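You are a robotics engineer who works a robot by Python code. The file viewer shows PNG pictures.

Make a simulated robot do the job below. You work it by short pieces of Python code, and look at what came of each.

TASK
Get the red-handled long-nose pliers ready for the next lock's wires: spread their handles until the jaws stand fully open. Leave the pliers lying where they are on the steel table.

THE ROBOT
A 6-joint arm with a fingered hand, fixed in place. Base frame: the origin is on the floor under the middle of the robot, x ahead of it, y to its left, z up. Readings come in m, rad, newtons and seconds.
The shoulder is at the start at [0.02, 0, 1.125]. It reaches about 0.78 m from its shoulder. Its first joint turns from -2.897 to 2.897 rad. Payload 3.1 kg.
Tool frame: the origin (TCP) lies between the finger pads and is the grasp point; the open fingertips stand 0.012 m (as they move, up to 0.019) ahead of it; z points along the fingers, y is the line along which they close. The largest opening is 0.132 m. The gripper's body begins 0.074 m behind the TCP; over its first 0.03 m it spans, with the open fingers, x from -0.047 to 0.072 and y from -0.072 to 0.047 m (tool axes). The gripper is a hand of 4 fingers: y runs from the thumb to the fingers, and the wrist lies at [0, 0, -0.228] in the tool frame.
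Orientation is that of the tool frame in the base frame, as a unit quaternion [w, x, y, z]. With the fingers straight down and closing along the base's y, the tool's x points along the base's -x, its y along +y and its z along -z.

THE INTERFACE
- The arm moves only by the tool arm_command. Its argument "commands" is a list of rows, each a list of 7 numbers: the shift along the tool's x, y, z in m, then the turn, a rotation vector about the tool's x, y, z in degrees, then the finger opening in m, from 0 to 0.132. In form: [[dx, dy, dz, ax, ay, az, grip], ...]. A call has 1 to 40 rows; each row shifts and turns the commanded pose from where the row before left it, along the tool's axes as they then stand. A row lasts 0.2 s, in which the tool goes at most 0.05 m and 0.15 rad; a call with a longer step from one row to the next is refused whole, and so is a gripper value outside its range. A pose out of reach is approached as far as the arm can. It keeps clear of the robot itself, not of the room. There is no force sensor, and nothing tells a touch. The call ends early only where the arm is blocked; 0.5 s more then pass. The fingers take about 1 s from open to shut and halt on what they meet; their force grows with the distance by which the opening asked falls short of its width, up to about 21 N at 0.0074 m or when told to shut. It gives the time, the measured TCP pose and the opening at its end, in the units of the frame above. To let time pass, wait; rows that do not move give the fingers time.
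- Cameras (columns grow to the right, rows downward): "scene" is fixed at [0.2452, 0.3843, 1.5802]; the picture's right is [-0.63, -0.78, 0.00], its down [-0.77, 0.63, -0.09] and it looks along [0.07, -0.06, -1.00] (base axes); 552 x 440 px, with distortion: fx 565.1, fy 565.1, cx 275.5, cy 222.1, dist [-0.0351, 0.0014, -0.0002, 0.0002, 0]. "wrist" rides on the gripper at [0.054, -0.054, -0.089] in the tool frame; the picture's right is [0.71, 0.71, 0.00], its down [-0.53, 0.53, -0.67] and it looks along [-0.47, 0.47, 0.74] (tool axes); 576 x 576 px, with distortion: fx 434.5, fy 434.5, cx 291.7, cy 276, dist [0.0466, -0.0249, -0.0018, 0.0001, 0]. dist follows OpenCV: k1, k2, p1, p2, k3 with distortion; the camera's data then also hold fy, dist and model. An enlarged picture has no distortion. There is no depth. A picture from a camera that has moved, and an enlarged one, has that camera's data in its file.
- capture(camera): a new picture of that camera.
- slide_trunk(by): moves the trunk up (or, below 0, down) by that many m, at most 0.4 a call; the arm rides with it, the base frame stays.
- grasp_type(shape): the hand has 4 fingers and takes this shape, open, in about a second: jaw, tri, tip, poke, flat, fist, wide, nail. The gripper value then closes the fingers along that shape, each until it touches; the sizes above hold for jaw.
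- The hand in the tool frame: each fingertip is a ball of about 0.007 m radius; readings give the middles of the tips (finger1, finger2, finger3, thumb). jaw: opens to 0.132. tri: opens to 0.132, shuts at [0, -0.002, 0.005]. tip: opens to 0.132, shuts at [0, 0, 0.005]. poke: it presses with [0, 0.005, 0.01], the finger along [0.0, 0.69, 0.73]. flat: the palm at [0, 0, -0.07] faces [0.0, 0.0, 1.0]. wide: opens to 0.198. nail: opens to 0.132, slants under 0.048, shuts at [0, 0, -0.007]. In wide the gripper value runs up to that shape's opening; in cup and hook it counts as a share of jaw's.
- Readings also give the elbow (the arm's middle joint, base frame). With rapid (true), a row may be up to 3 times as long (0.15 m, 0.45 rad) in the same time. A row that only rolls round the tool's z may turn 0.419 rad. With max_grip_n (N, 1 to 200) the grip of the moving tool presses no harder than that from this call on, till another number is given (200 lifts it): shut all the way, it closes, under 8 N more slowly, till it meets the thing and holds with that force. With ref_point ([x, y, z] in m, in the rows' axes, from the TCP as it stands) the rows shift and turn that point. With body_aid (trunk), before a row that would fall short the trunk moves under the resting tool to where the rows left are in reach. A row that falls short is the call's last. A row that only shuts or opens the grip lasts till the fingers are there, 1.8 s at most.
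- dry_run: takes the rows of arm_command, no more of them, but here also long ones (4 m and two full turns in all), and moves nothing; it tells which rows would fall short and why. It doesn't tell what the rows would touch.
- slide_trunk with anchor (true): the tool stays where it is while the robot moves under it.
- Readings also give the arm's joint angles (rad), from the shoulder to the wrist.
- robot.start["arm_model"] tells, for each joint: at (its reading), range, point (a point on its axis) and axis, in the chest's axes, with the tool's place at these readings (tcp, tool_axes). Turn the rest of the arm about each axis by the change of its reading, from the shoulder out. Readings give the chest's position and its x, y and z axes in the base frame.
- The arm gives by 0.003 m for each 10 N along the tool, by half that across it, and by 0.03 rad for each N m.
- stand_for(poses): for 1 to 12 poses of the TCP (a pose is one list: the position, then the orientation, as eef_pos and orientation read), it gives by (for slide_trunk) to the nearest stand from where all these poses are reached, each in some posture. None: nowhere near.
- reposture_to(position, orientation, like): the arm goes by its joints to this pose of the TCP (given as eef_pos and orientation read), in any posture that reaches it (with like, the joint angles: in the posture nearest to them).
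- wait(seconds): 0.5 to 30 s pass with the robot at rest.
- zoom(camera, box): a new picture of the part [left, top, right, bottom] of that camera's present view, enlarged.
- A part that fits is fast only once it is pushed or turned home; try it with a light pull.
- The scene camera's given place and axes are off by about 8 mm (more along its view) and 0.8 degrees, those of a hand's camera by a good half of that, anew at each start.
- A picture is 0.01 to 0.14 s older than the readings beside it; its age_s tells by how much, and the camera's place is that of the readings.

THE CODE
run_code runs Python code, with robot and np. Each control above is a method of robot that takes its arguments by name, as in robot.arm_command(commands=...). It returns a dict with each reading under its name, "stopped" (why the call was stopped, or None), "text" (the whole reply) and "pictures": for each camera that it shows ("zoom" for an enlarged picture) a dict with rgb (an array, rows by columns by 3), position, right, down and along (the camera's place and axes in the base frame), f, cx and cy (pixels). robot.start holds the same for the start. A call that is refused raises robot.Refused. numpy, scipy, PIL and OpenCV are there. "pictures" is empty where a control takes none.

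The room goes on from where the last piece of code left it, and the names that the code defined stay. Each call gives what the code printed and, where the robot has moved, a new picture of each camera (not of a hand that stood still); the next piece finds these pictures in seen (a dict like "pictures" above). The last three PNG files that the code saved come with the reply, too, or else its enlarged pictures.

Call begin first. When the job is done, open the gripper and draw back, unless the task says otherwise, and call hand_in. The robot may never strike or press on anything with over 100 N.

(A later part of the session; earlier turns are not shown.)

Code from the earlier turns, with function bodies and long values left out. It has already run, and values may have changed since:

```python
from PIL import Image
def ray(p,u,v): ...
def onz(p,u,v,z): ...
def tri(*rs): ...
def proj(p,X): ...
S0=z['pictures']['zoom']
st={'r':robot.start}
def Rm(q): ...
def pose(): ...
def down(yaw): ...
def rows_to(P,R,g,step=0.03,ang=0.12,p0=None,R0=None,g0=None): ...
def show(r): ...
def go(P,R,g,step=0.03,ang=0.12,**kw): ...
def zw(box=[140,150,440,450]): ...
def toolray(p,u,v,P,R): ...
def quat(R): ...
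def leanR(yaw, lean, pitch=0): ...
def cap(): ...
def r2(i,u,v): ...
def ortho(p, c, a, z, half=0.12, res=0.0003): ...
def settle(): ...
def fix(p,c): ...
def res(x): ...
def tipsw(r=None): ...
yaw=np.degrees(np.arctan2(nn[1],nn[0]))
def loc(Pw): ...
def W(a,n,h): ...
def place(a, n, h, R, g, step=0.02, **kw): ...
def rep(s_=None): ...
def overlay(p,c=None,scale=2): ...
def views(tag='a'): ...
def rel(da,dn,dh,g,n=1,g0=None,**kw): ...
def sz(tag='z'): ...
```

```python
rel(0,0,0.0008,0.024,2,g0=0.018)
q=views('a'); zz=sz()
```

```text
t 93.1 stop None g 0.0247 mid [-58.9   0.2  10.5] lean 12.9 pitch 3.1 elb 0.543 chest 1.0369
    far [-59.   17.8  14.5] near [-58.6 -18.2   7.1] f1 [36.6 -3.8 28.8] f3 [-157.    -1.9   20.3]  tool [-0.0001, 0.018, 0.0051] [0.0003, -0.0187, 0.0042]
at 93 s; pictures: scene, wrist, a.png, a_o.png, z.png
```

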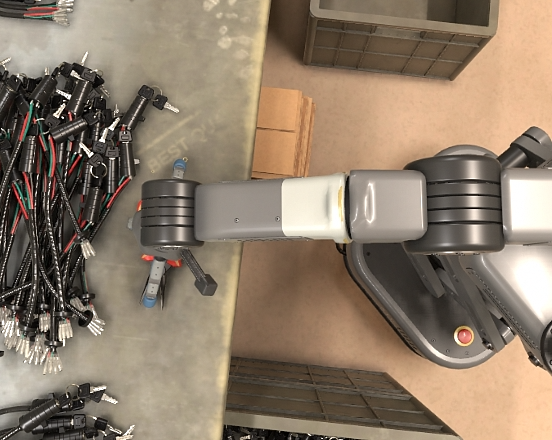

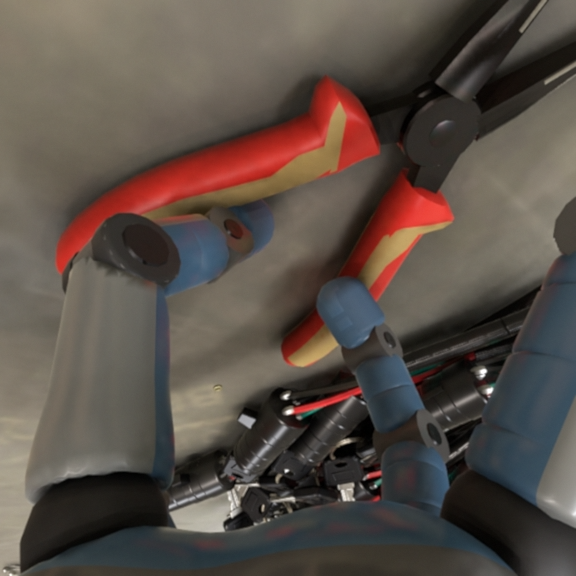

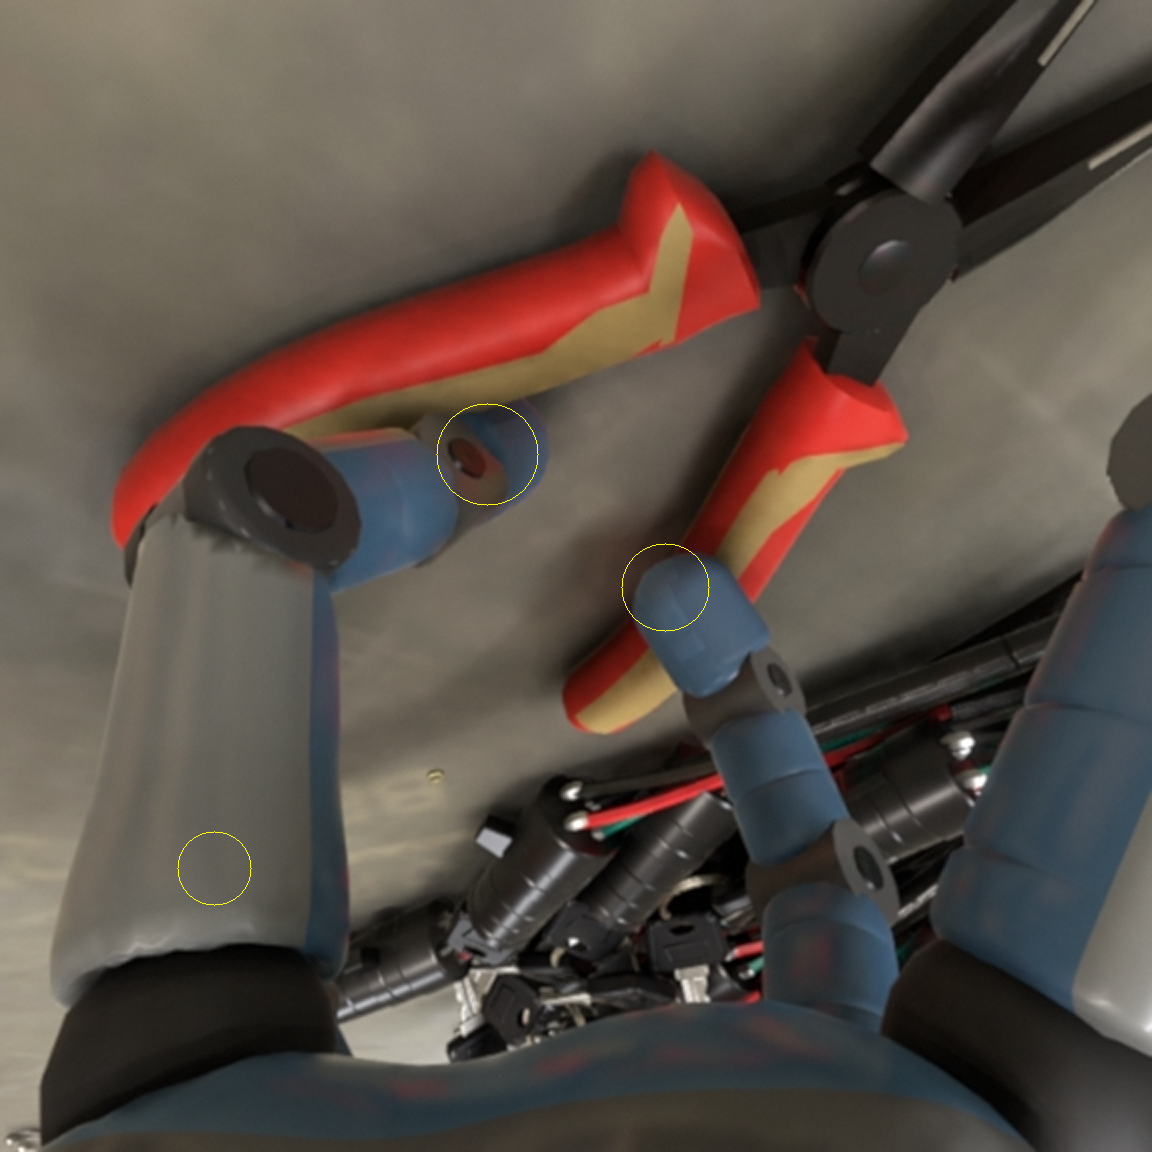

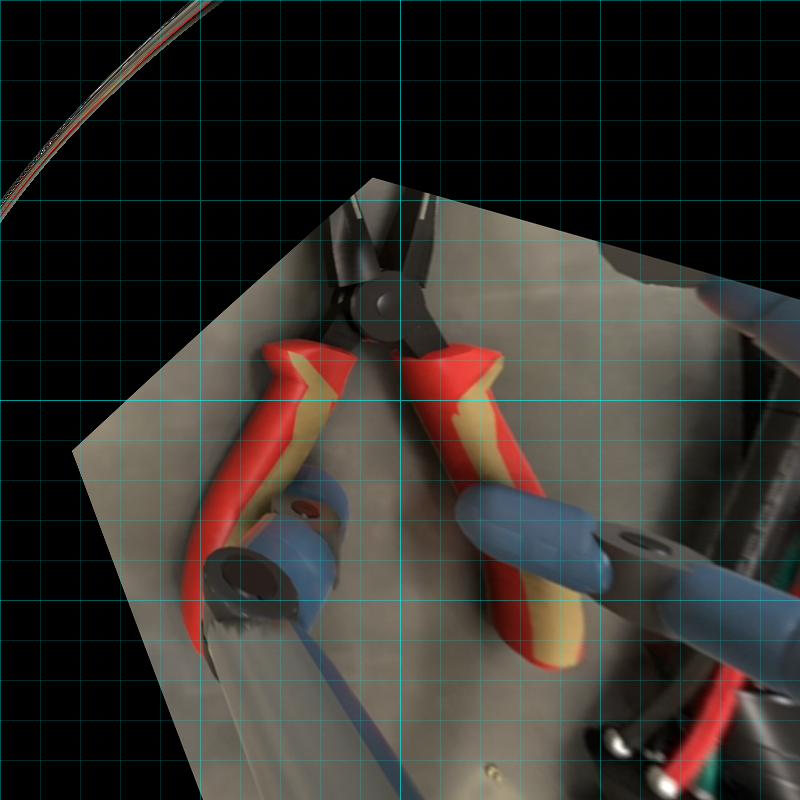

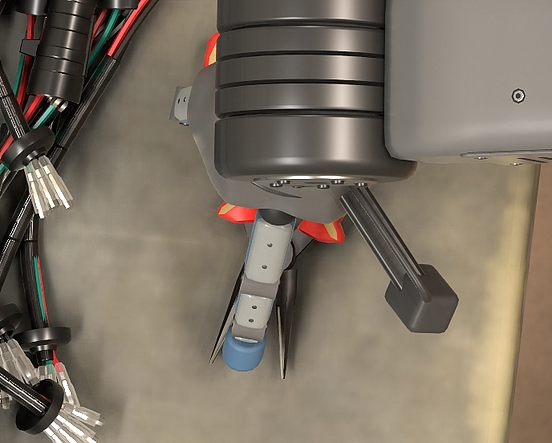

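```python
st['r']=robot.arm_command(commands=[[0,0,0,0,0,0,0.030]]); rep(); st['r']=robot.wait(seconds=0.5); rep()
q=views('a'); zz=sz()
```

```text
t 93.8 stop None g 0.0301 mid [-59.1  -0.   10.6] lean 12.9 pitch 3.1 elb 0.545 chest 1.0369
    far [-59.5  20.8  15.6] near [-59.3 -22.5   5.9] f1 [36.4 -4.1 28.9] f3 [-157.1   -2.2   20.4]  tool [-0.0004, 0.0214, 0.0048] [-0.0002, -0.023, 0.0046]
t 94.3 stop None g 0.0321 mid [-59.1   0.1  10.5] lean 12.9 pitch 3.1 elb 0.543 chest 1.0369
    far [-59.5  20.9  15.5] near [-59.3 -22.5   5.8] f1 [36.3 -4.  28.8] f3 [-157.2   -2.1   20.3]  tool [-0.0004, 0.0214, 0.0048] [-0.0002, -0.023, 0.0046]
at 94 s; pictures: scene, wrist, a.png, a_o.png, z.png
```

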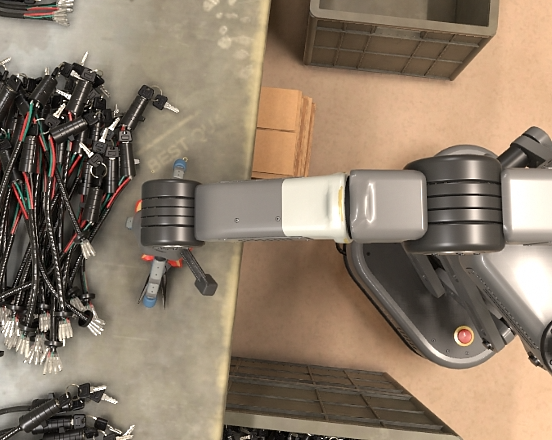

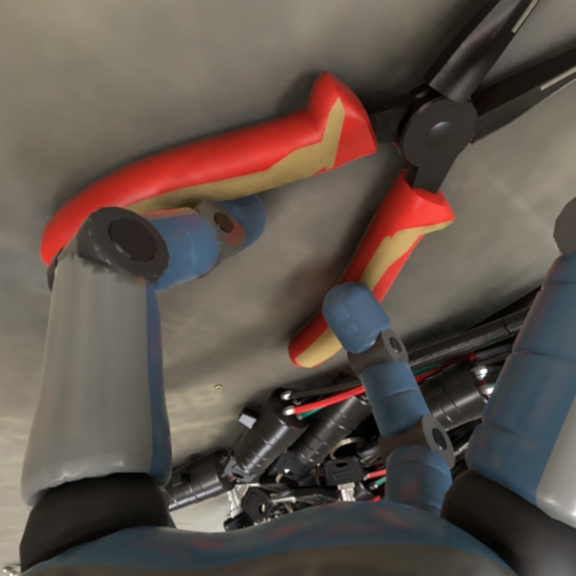

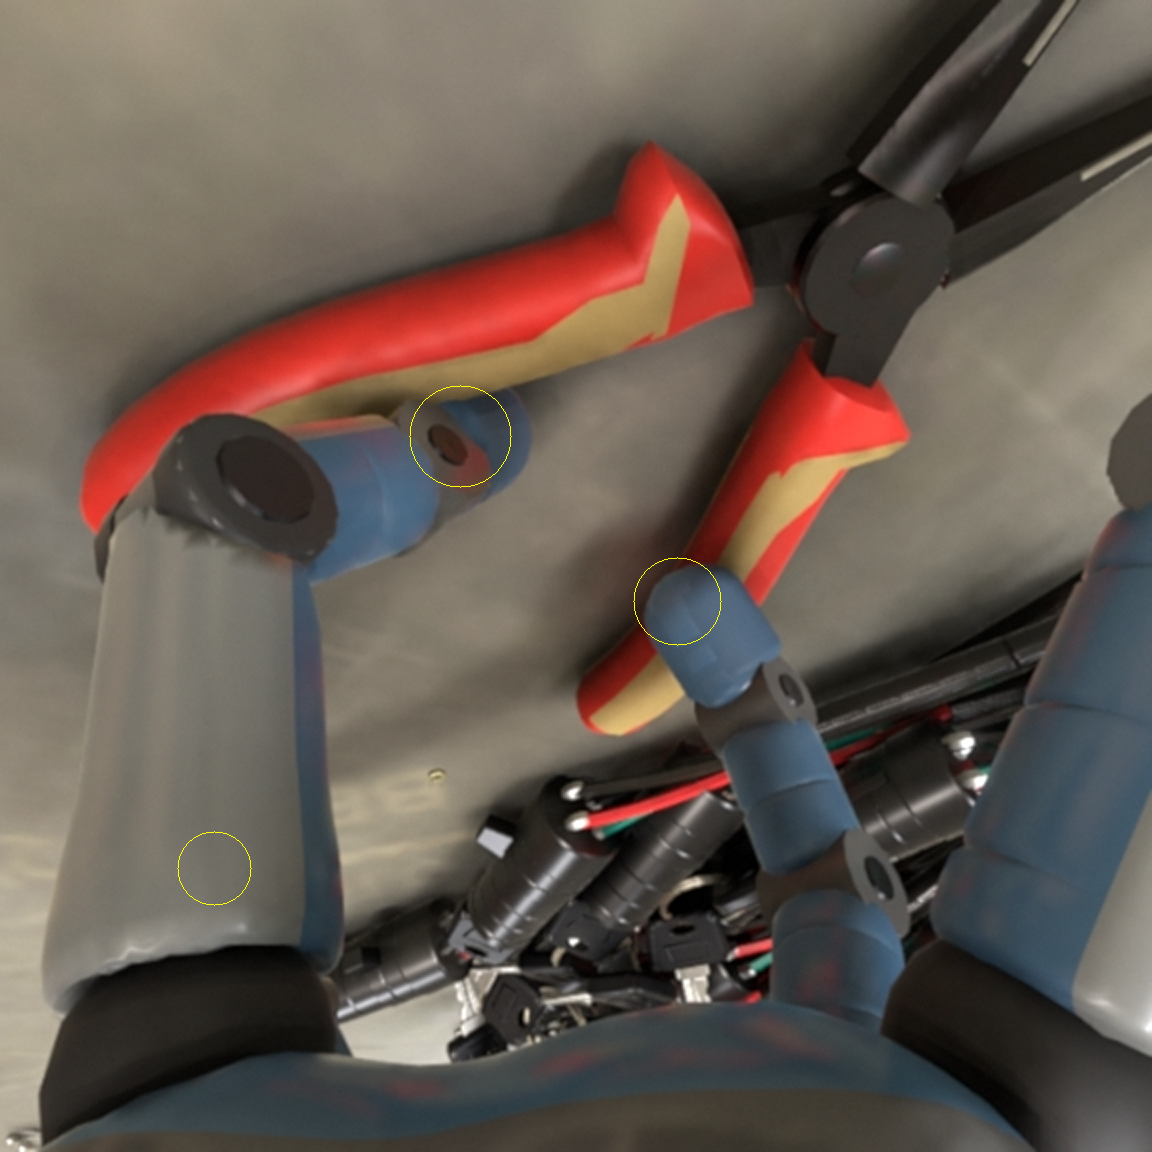

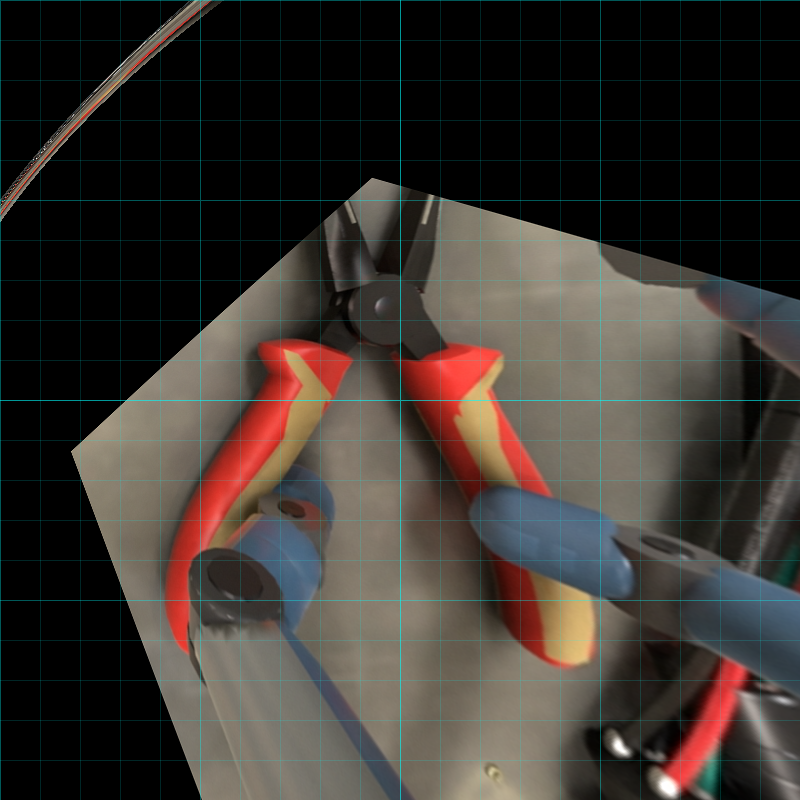

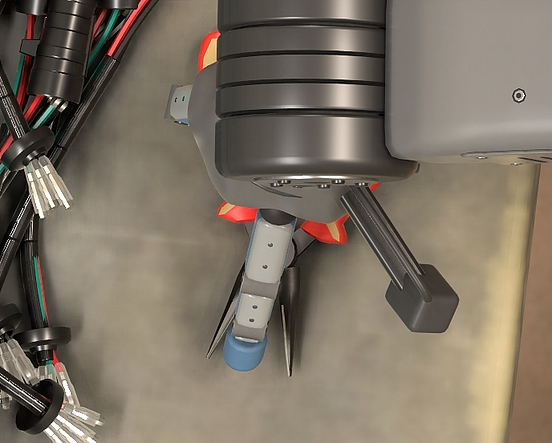

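```python
st['r']=robot.arm_command(commands=[[0,0,0,0,0,0,0.02],[0,0,0,0,0,0,0.011]]); rep()
rel(0.011,-0.002,-0.001,0.011,3)
for g in [0.018,0.024]:
    st['r']=robot.arm_command(commands=[[0,0,0,0,0,0,g]]); st['r']=robot.wait(seconds=0.5); rep()
q=views('a'); zz=sz()
```

```text
t 95.7 stop None g 0.0111 mid [-59.    0.2  10.3] lean 12.9 pitch 3.1 elb 0.545 chest 1.0369
    far [-59.5   1.7  14.7] near [-58.4  -7.2  11.6] f1 [32.5 -3.5 25.3] f3 [-152.6   -1.1   17.1]  tool [-0.0003, 0.0025, 0.0011] [0.0007, -0.0069, 0.0022]
t 97.1 stop None g 0.0117 mid [-47.   -1.4   9. ] lean 12.9 pitch 3.1 elb 0.538 chest 1.0369
    far [-47.2  10.6  11.3] near [-47.4 -12.8   7.2] f1 [47.8 -6.  27.8] f3 [-143.2   -4.2   17. ]  tool [-0.0002, 0.0122, 0.0055] [-0.0003, -0.0115, 0.0042]
t 98.3 stop None g 0.0176 mid [-47.4  -2.9   9.6] lean 12.8 pitch 3.0 elb 0.536 chest 1.0369
    far [-47.4  11.4  12.6] near [-47.3 -18.5   5.6] f1 [47.4 -7.4 28.3] f3 [-143.6   -5.7   17.7]  tool [0.0, 0.0146, 0.0053] [0.0001, -0.0161, 0.0055]
t 99.7 stop None g 0.025 mid [-47.8  -3.   10.1] lean 12.7 pitch 3.0 elb 0.532 chest 1.0369
    far [-48.4  11.5  14.6] near [-48.  -20.    7.8] f1 [47.  -7.7 28.7] f3 [-144.    -5.5   18.3]  tool [-0.0005, 0.0151, 0.0038] [0.0, -0.0171, 0.0035]
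at 100 s; pictures: scene, wrist, a.png, a_o.png, z.png
```

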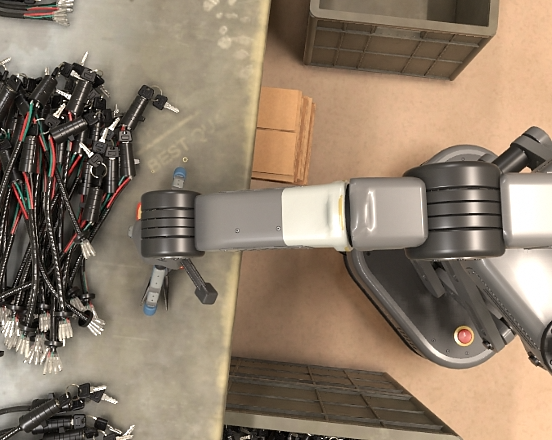

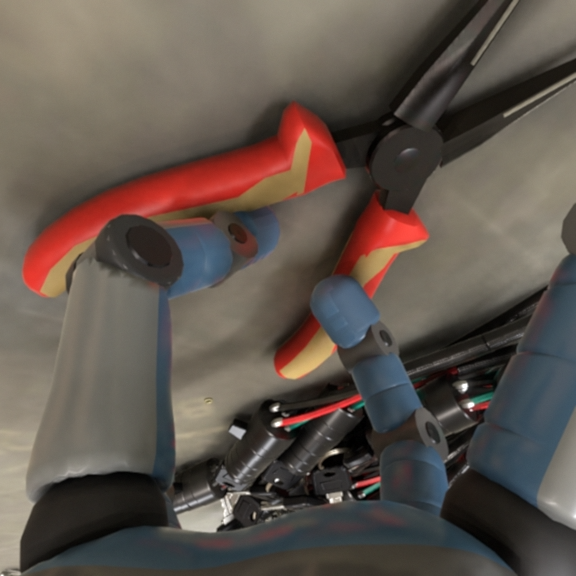

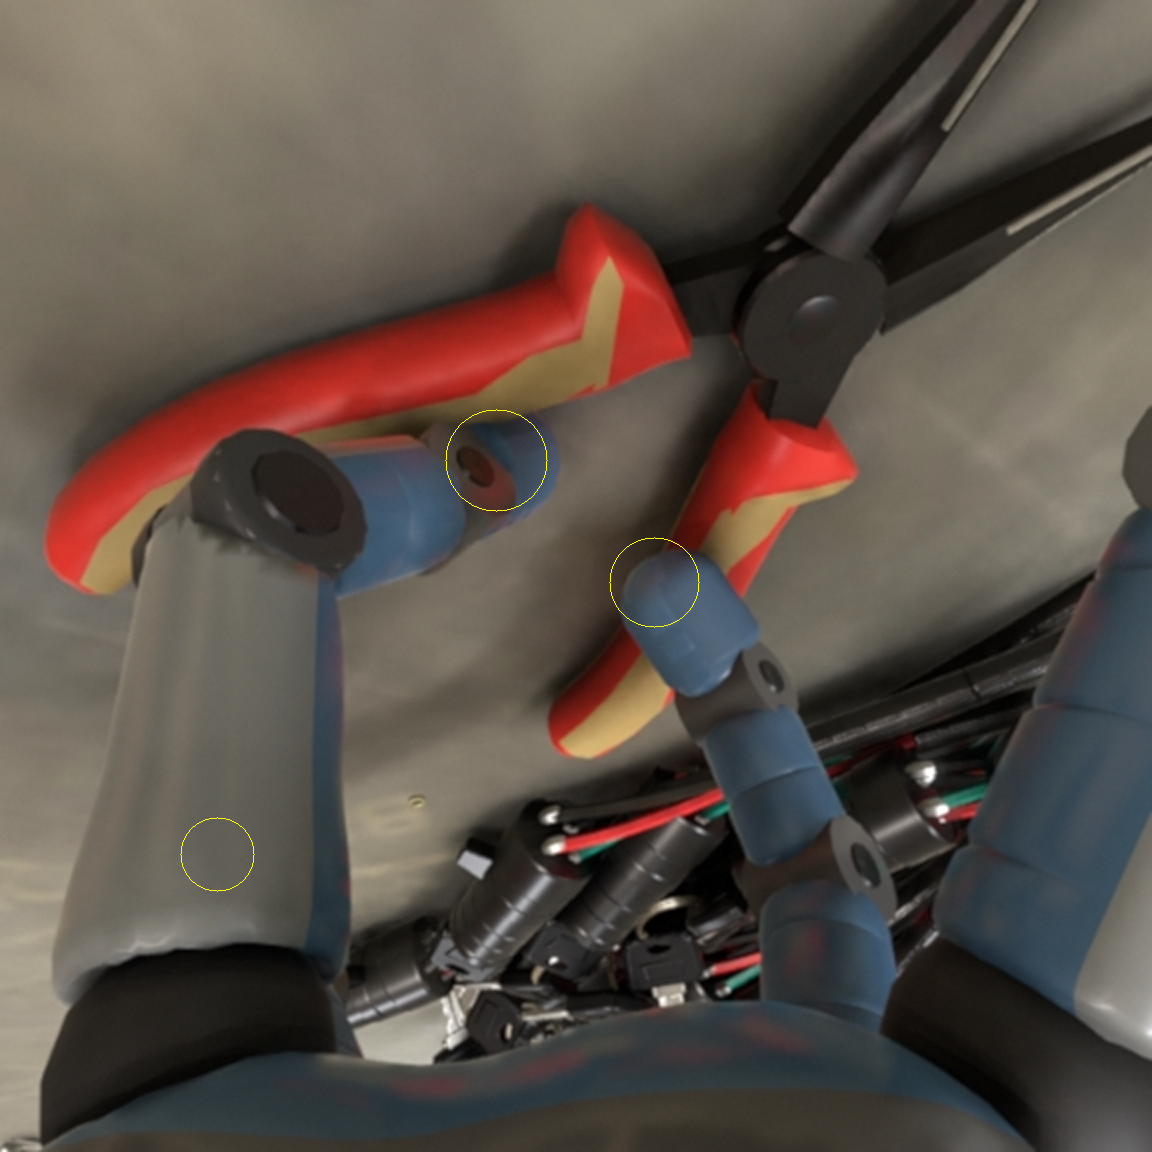

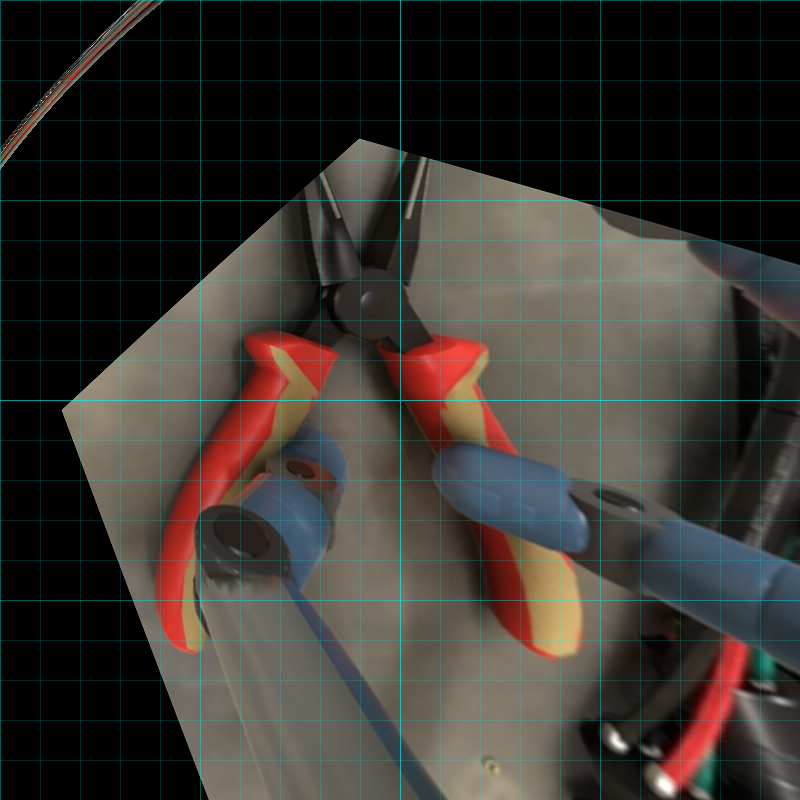

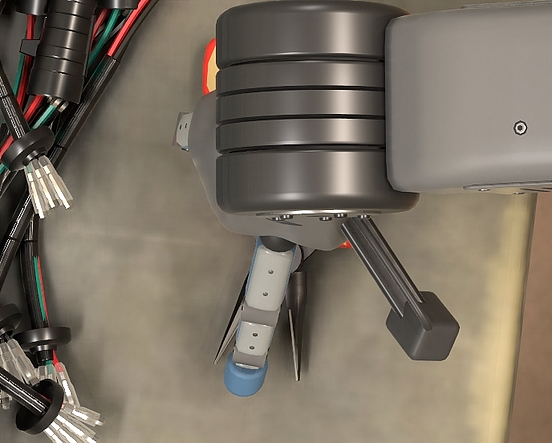

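```python
zA=robot.zoom(camera='scene',box=[120,255,190,325])['pictures']['zoom']; pA=cap()
st['r']=robot.arm_command(commands=[[0,0,0,0,0,0,0.029]]); st['r']=robot.wait(seconds=0.8); rep()
zB=robot.zoom(camera='scene',box=[120,255,190,325])['pictures']['zoom']; pB=cap()
Image.fromarray(np.hstack([zA['rgb'],zB['rgb']])).save('z.png')
q=views('a')
```

```text
t 101.4 stop None g 0.0272 mid [-46.5  -1.3   9.7] lean 12.7 pitch 3.1 elb 0.525 chest 1.0366
    far [-47.1  13.2  15.5] near [-46.  -19.3   6.7] f1 [48.3 -6.  28.6] f3 [-140.8   -3.1   16.3]  tool [-0.0005, 0.0155, 0.0026] [0.0005, -0.0182, 0.004]
at 101 s; pictures: scene, wrist, z.png, a.png, a_o.png
```

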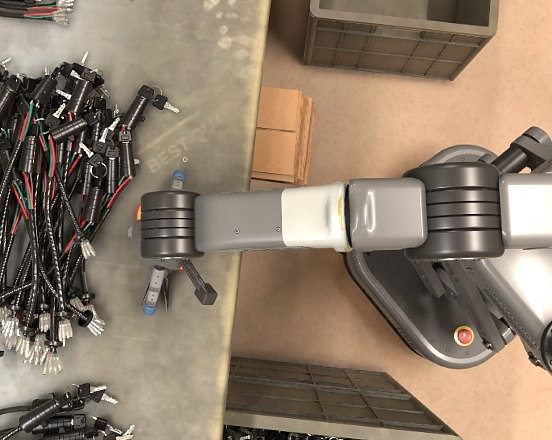

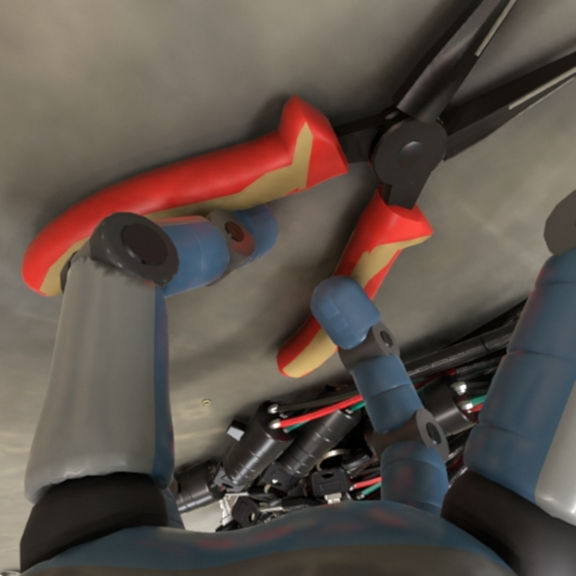

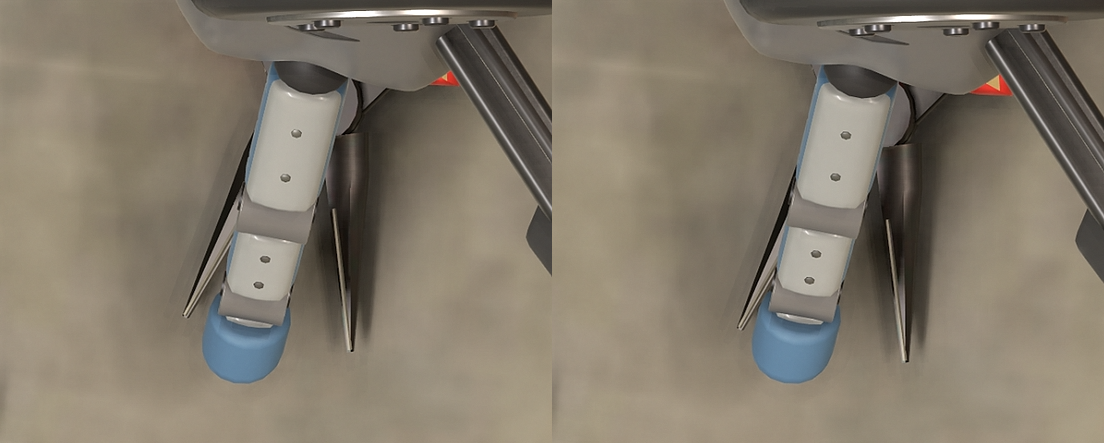

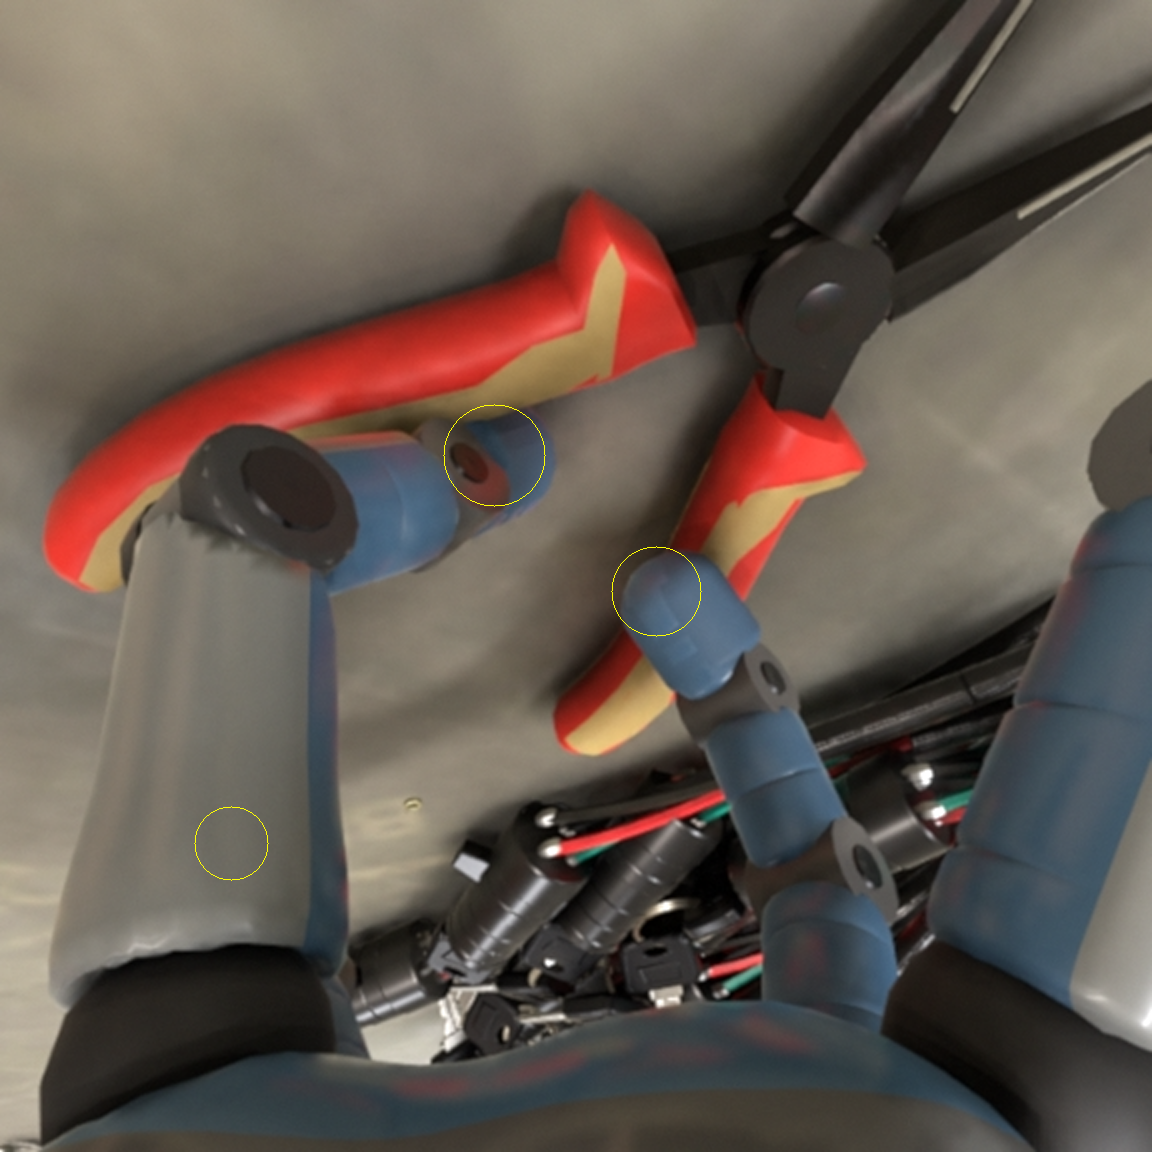

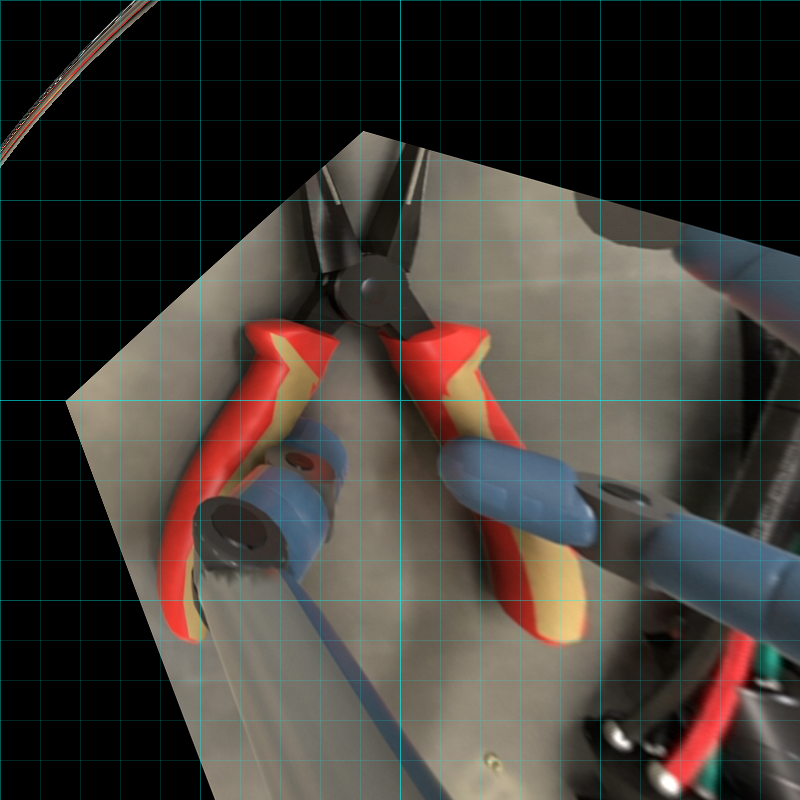

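```python
for g in [0.023,0.017,0.011]:
    st['r']=robot.arm_command(commands=[[0,0,0,0,0,0,g]]); rep()
st['r']=robot.wait(seconds=0.5)
rel(0,0,0.02,0.011,4)
rel(0,-0.005,0.04,0.011,3)
q=views('a')
```

```text
t 102.3 stop None g 0.0202 mid [-46.4  -1.1   9.2] lean 12.9 pitch 3.1 elb 0.527 chest 1.0366
    far [-46.6  13.3  13.1] near [-46.6 -17.    6. ] f1 [47.9 -5.1 28.1] f3 [-143.1   -3.5   17.6]  tool [-0.0001, 0.0149, 0.0044] [-0.0002, -0.0163, 0.0046]
t 103.2 stop None g 0.015 mid [-46.5  -1.5   7.2] lean 12.9 pitch 3.1 elb 0.527 chest 1.0366
    far [-46.4  13.   10.4] near [-46.6 -15.1   3.8] f1 [49.  -5.9 25.7] f3 [-143.2   -3.9   15.6]  tool [0.0001, 0.0148, 0.0052] [-0.0001, -0.014, 0.0053]
t 104.3 stop None g 0.0114 mid [-46.5  -1.4   7.2] lean 12.9 pitch 3.1 elb 0.527 chest 1.0366
    far [-45.9  10.5   9.4] near [-47.  -12.8   4.4] f1 [49.  -5.8 25.7] f3 [-143.2   -3.9   15.6]  tool [0.0006, 0.0121, 0.0056] [-0.0005, -0.0118, 0.0052]
t 106.4 stop None g 0.0115 mid [-47.   -1.6  28.8] lean 12.9 pitch 3.1 elb 0.534 chest 1.0366
    far [-46.4  10.3  31. ] near [-47.5 -13.1  26. ] f1 [47.9 -5.7 48.1] f3 [-143.7   -4.1   37.2]  tool [0.0006, 0.0121, 0.0056] [-0.0005, -0.0118, 0.0052]
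t 107.9 stop None g 0.0115 mid [-46.1  -6.1  68.2] lean 12.9 pitch 3.1 elb 0.609 chest 1.0366
    far [-45.4   5.9  70.4] near [-46.6 -17.5  65.4] f1 [ 48.8 -10.1  87.5] f3 [-142.8   -8.5   76.6]  tool [0.0006, 0.0121, 0.0056] [-0.0005, -0.0118, 0.0052]
at 108 s; pictures: scene, wrist, a.png, a_o.png
```

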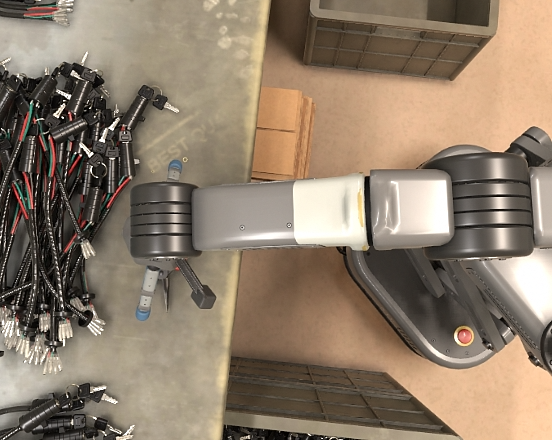

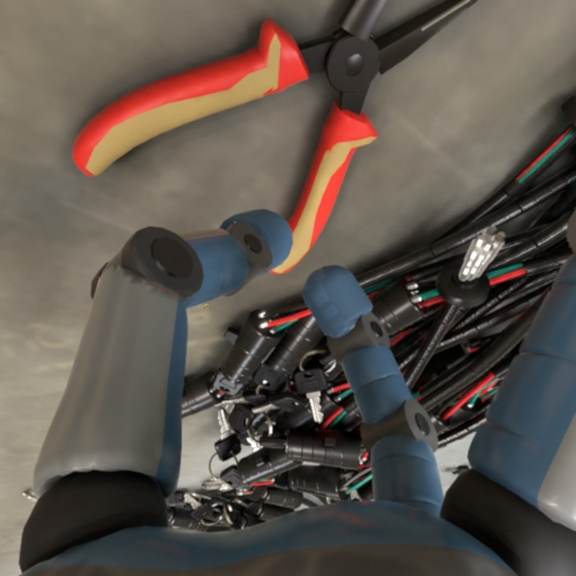

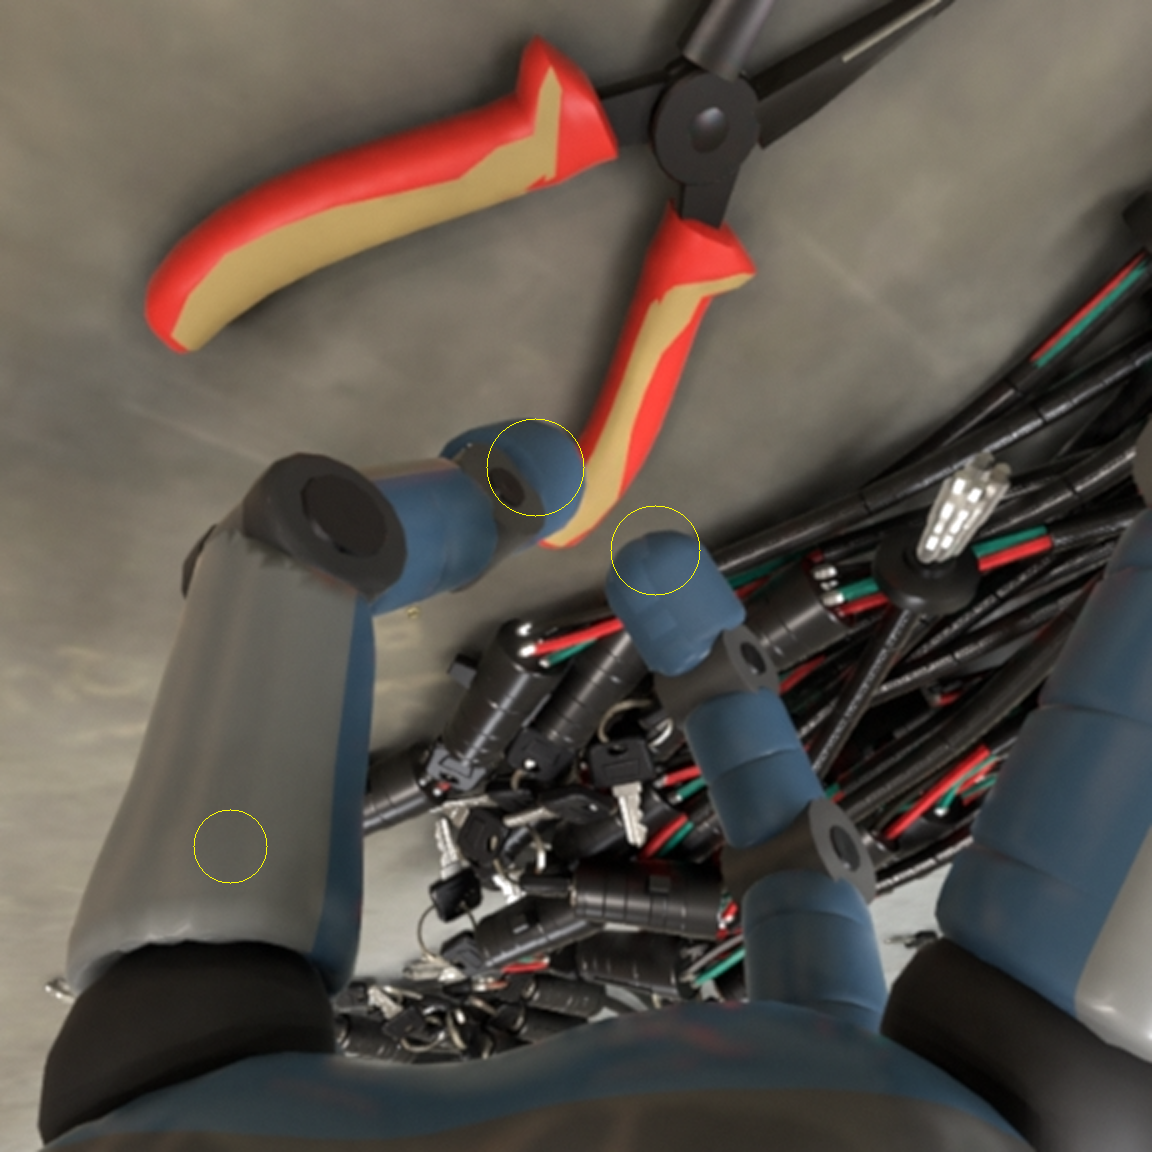

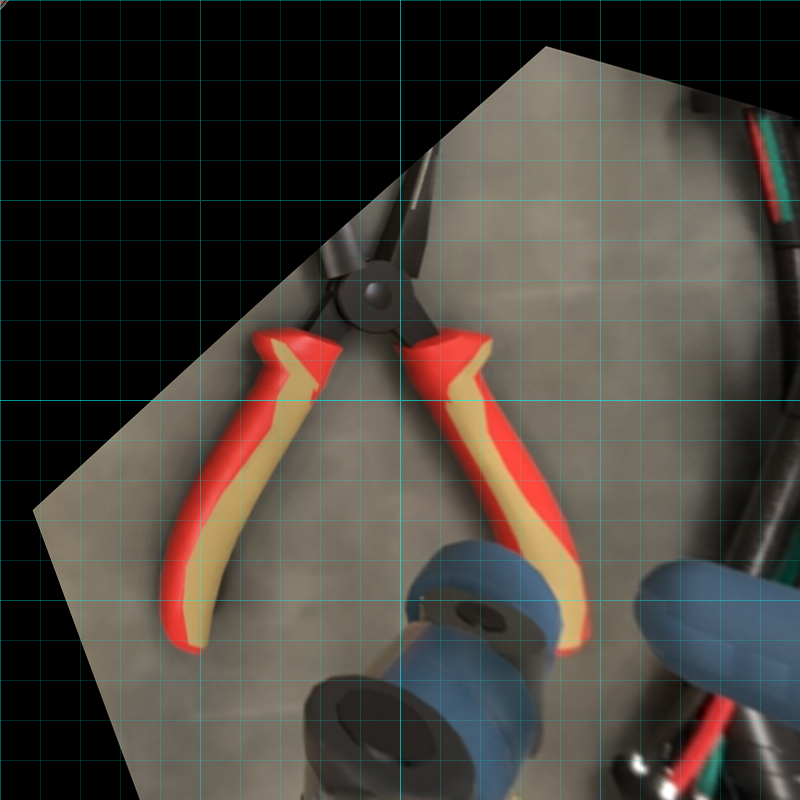

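```python
go([0.33,0.40,0.92],leanR(50,5),0.011)
go([0.256,0.236,0.952],down(90),0.132,max_grip_n=200)
st['r']=robot.wait(seconds=3)
S1=robot.zoom(camera='scene',box=[100,185,230,325])['pictures']['zoom']
S2=robot.zoom(camera='scene',box=[120,255,190,325])['pictures']['zoom']
Image.fromarray(np.hstack([S0['rgb'],S1['rgb']])).save('cmp.png')
Image.fromarray(S2['rgb']).resize((1104,886),Image.LANCZOS).save('jaws.png')
s0=robot.start['pictures']['scene']['rgb'].astype(float); s1=robot.capture(camera='scene')['pictures']['scene']['rgb'].astype(float)
Image.fromarray(np.clip(np.abs(s1-s0)*3,0,255).astype(np.uint8)).resize((1104,880)).save('diff.png')
```

```text
t 109.2 pos [0.3313, 0.3987, 0.9199] q [0.018, 0.34, 0.939, 0.04] g 0.0115 stop None
  tips [[0.0958, 0.0003, -0.0096], [0.0006, 0.0121, 0.0056], [-0.0961, -0.0005, -0.0089], [-0.0005, -0.0118, 0.0052]]
t 111.0 pos [0.2548, 0.2372, 0.9532] q [0.001, 0.0, 1.0, 0.0] g 0.1318 stop None
  tips [[0.0958, 0.0003, -0.0096], [0.0006, 0.0726, 0.0054], [-0.0961, -0.0005, -0.0089], [-0.0003, -0.0724, 0.0045]]
at 114 s; pictures: scene, wrist, cmp.png, jaws.png, diff.png
```

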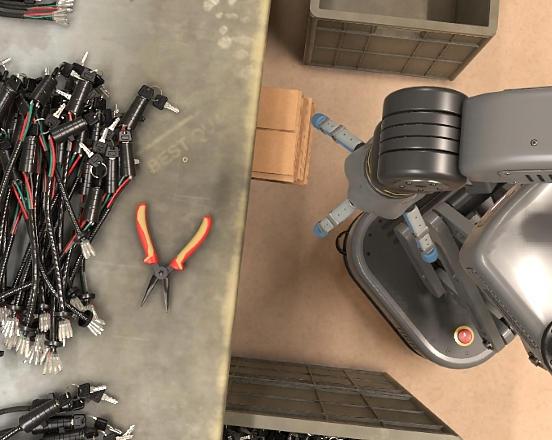

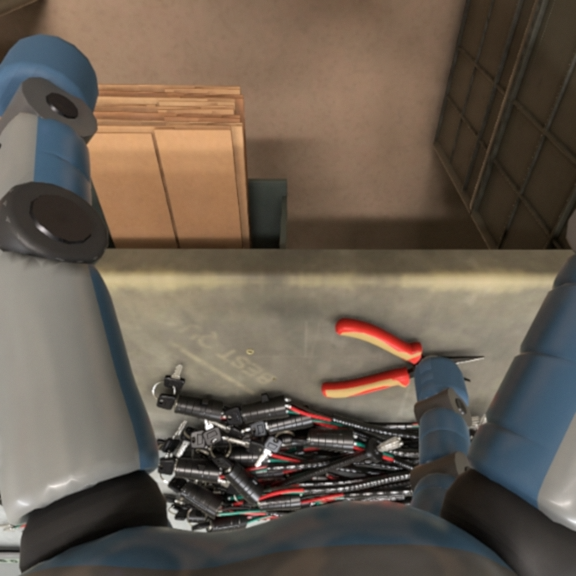

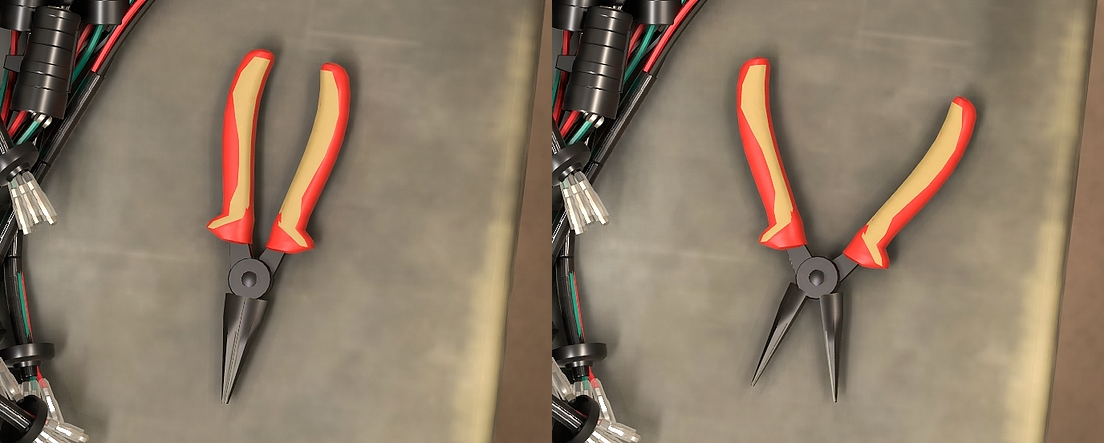

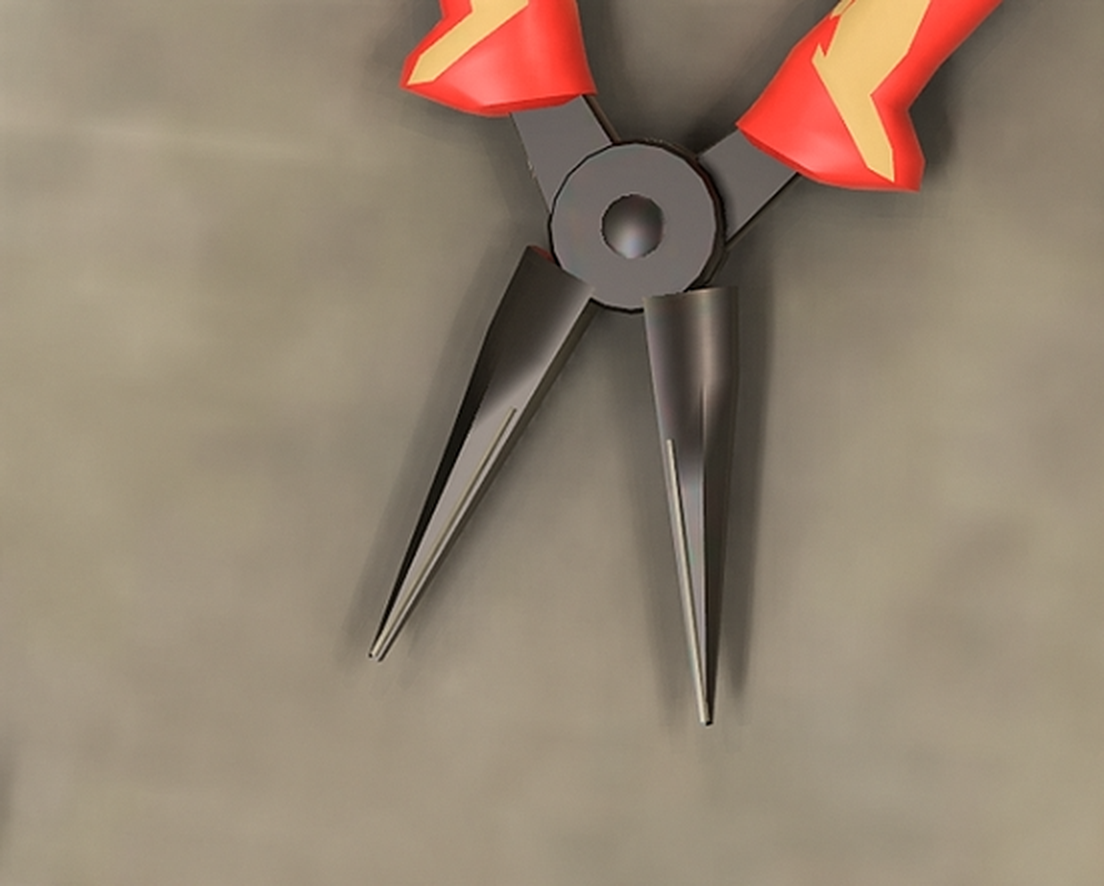

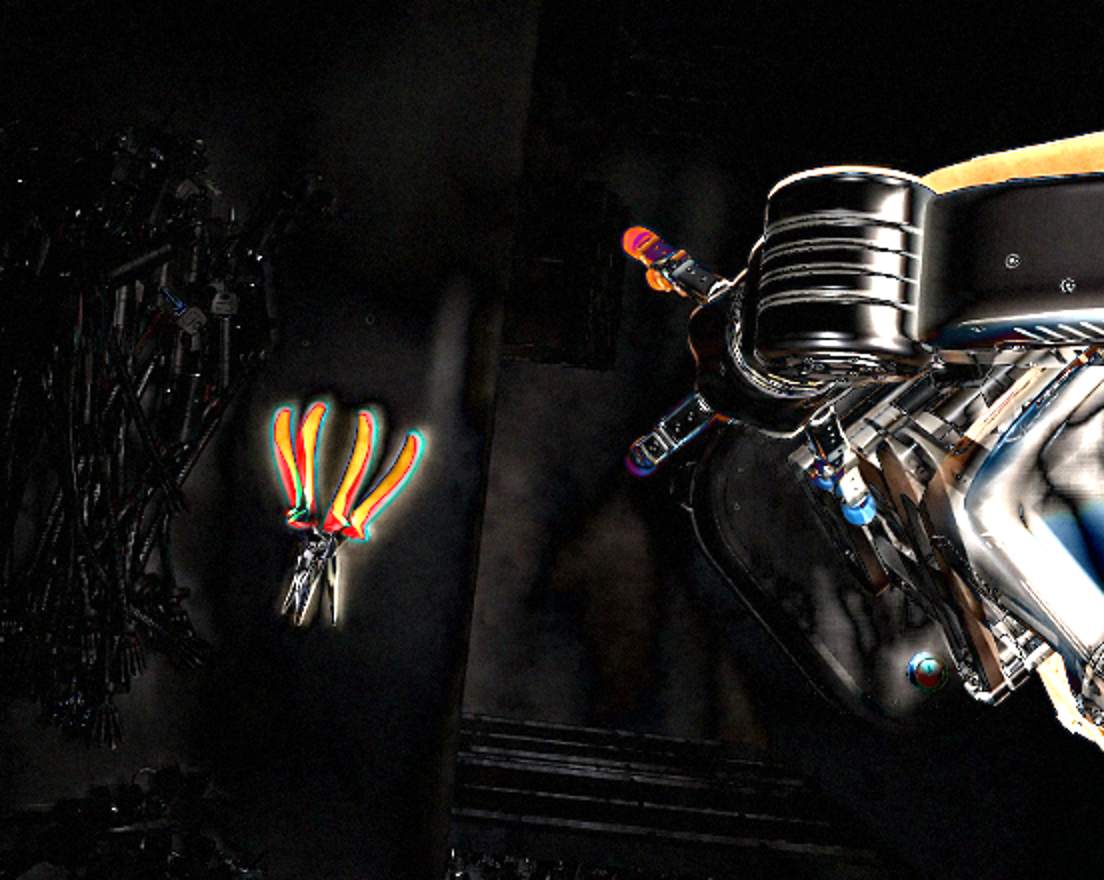

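```python
R2=leanR(yaw,10.4,3)
st['r']=robot.arm_command(commands=[[0,0,0,0,0,0,0.028]],max_grip_n=10)
Pm=np.array([0.35,0.42,0.90])
rows=rows_to(Pm,R2,0.028)+rows_to(W(-0.068,-0.0064,0.045)-R2@[0,0,0.005],R2,0.028,p0=Pm,R0=R2)+rows_to(W(-0.068,-0.0064,0.0105)-R2@[0,0,0.005],R2,0.028,p0=W(-0.068,-0.0064,0.045)-R2@[0,0,0.005],R0=R2)
d=robot.dry_run(commands=rows)['text']; print(d)
if d.startswith('every'):
    go(Pm,R2,0.028); st['r']=robot.wait(seconds=0.5)
    place(-0.068,-0.0064,0.045,R2,0.028)
    place(-0.068,-0.0064,0.017,R2,0.028,step=0.008)
    q=views('a')
```

```text
every row is in reach
fingertips at the last pose, as now bent (base frame): [[0.328, 0.528, 0.814], [0.406, 0.469, 0.797], [0.451, 0.382, 0.801], [0.376, 0.445, 0.79]]
t 118.8 pos [0.3493, 0.4188, 0.8994] q [0.012, 0.422, 0.902, 0.092] g 0.0291 stop None
  tips [[0.0958, 0.0003, -0.0096], [0.0006, 0.0193, 0.0052], [-0.0925, 0.0002, -0.0064], [-0.0002, -0.0214, 0.0059]]
t 121.3 stop None g 0.0291 mid [-68.   -5.2  47. ] lean 10.6 pitch 2.6 elb 0.494 chest 1.0388
    far [-67.5  13.8  50.4] near [-68.1 -26.1  42.2] f1 [27.  -8.1 65.7] f3 [-161.    -6.6   54.1]  tool [0.0006, 0.0193, 0.0052] [-0.0002, -0.0214, 0.0059]
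t 123.2 stop None g 0.0291 mid [-68.2  -5.7  15.2] lean 10.3 pitch 3.2 elb 0.524 chest 1.0388
    far [-67.7  13.3  18.5] near [-68.3 -26.6  10.5] f1 [26.6 -8.6 34.9] f3 [-161.2   -7.    21.3]  tool [0.0006, 0.0193, 0.0052] [-0.0002, -0.0214, 0.0059]
at 123 s; pictures: scene, wrist, a.png, a_o.png
```

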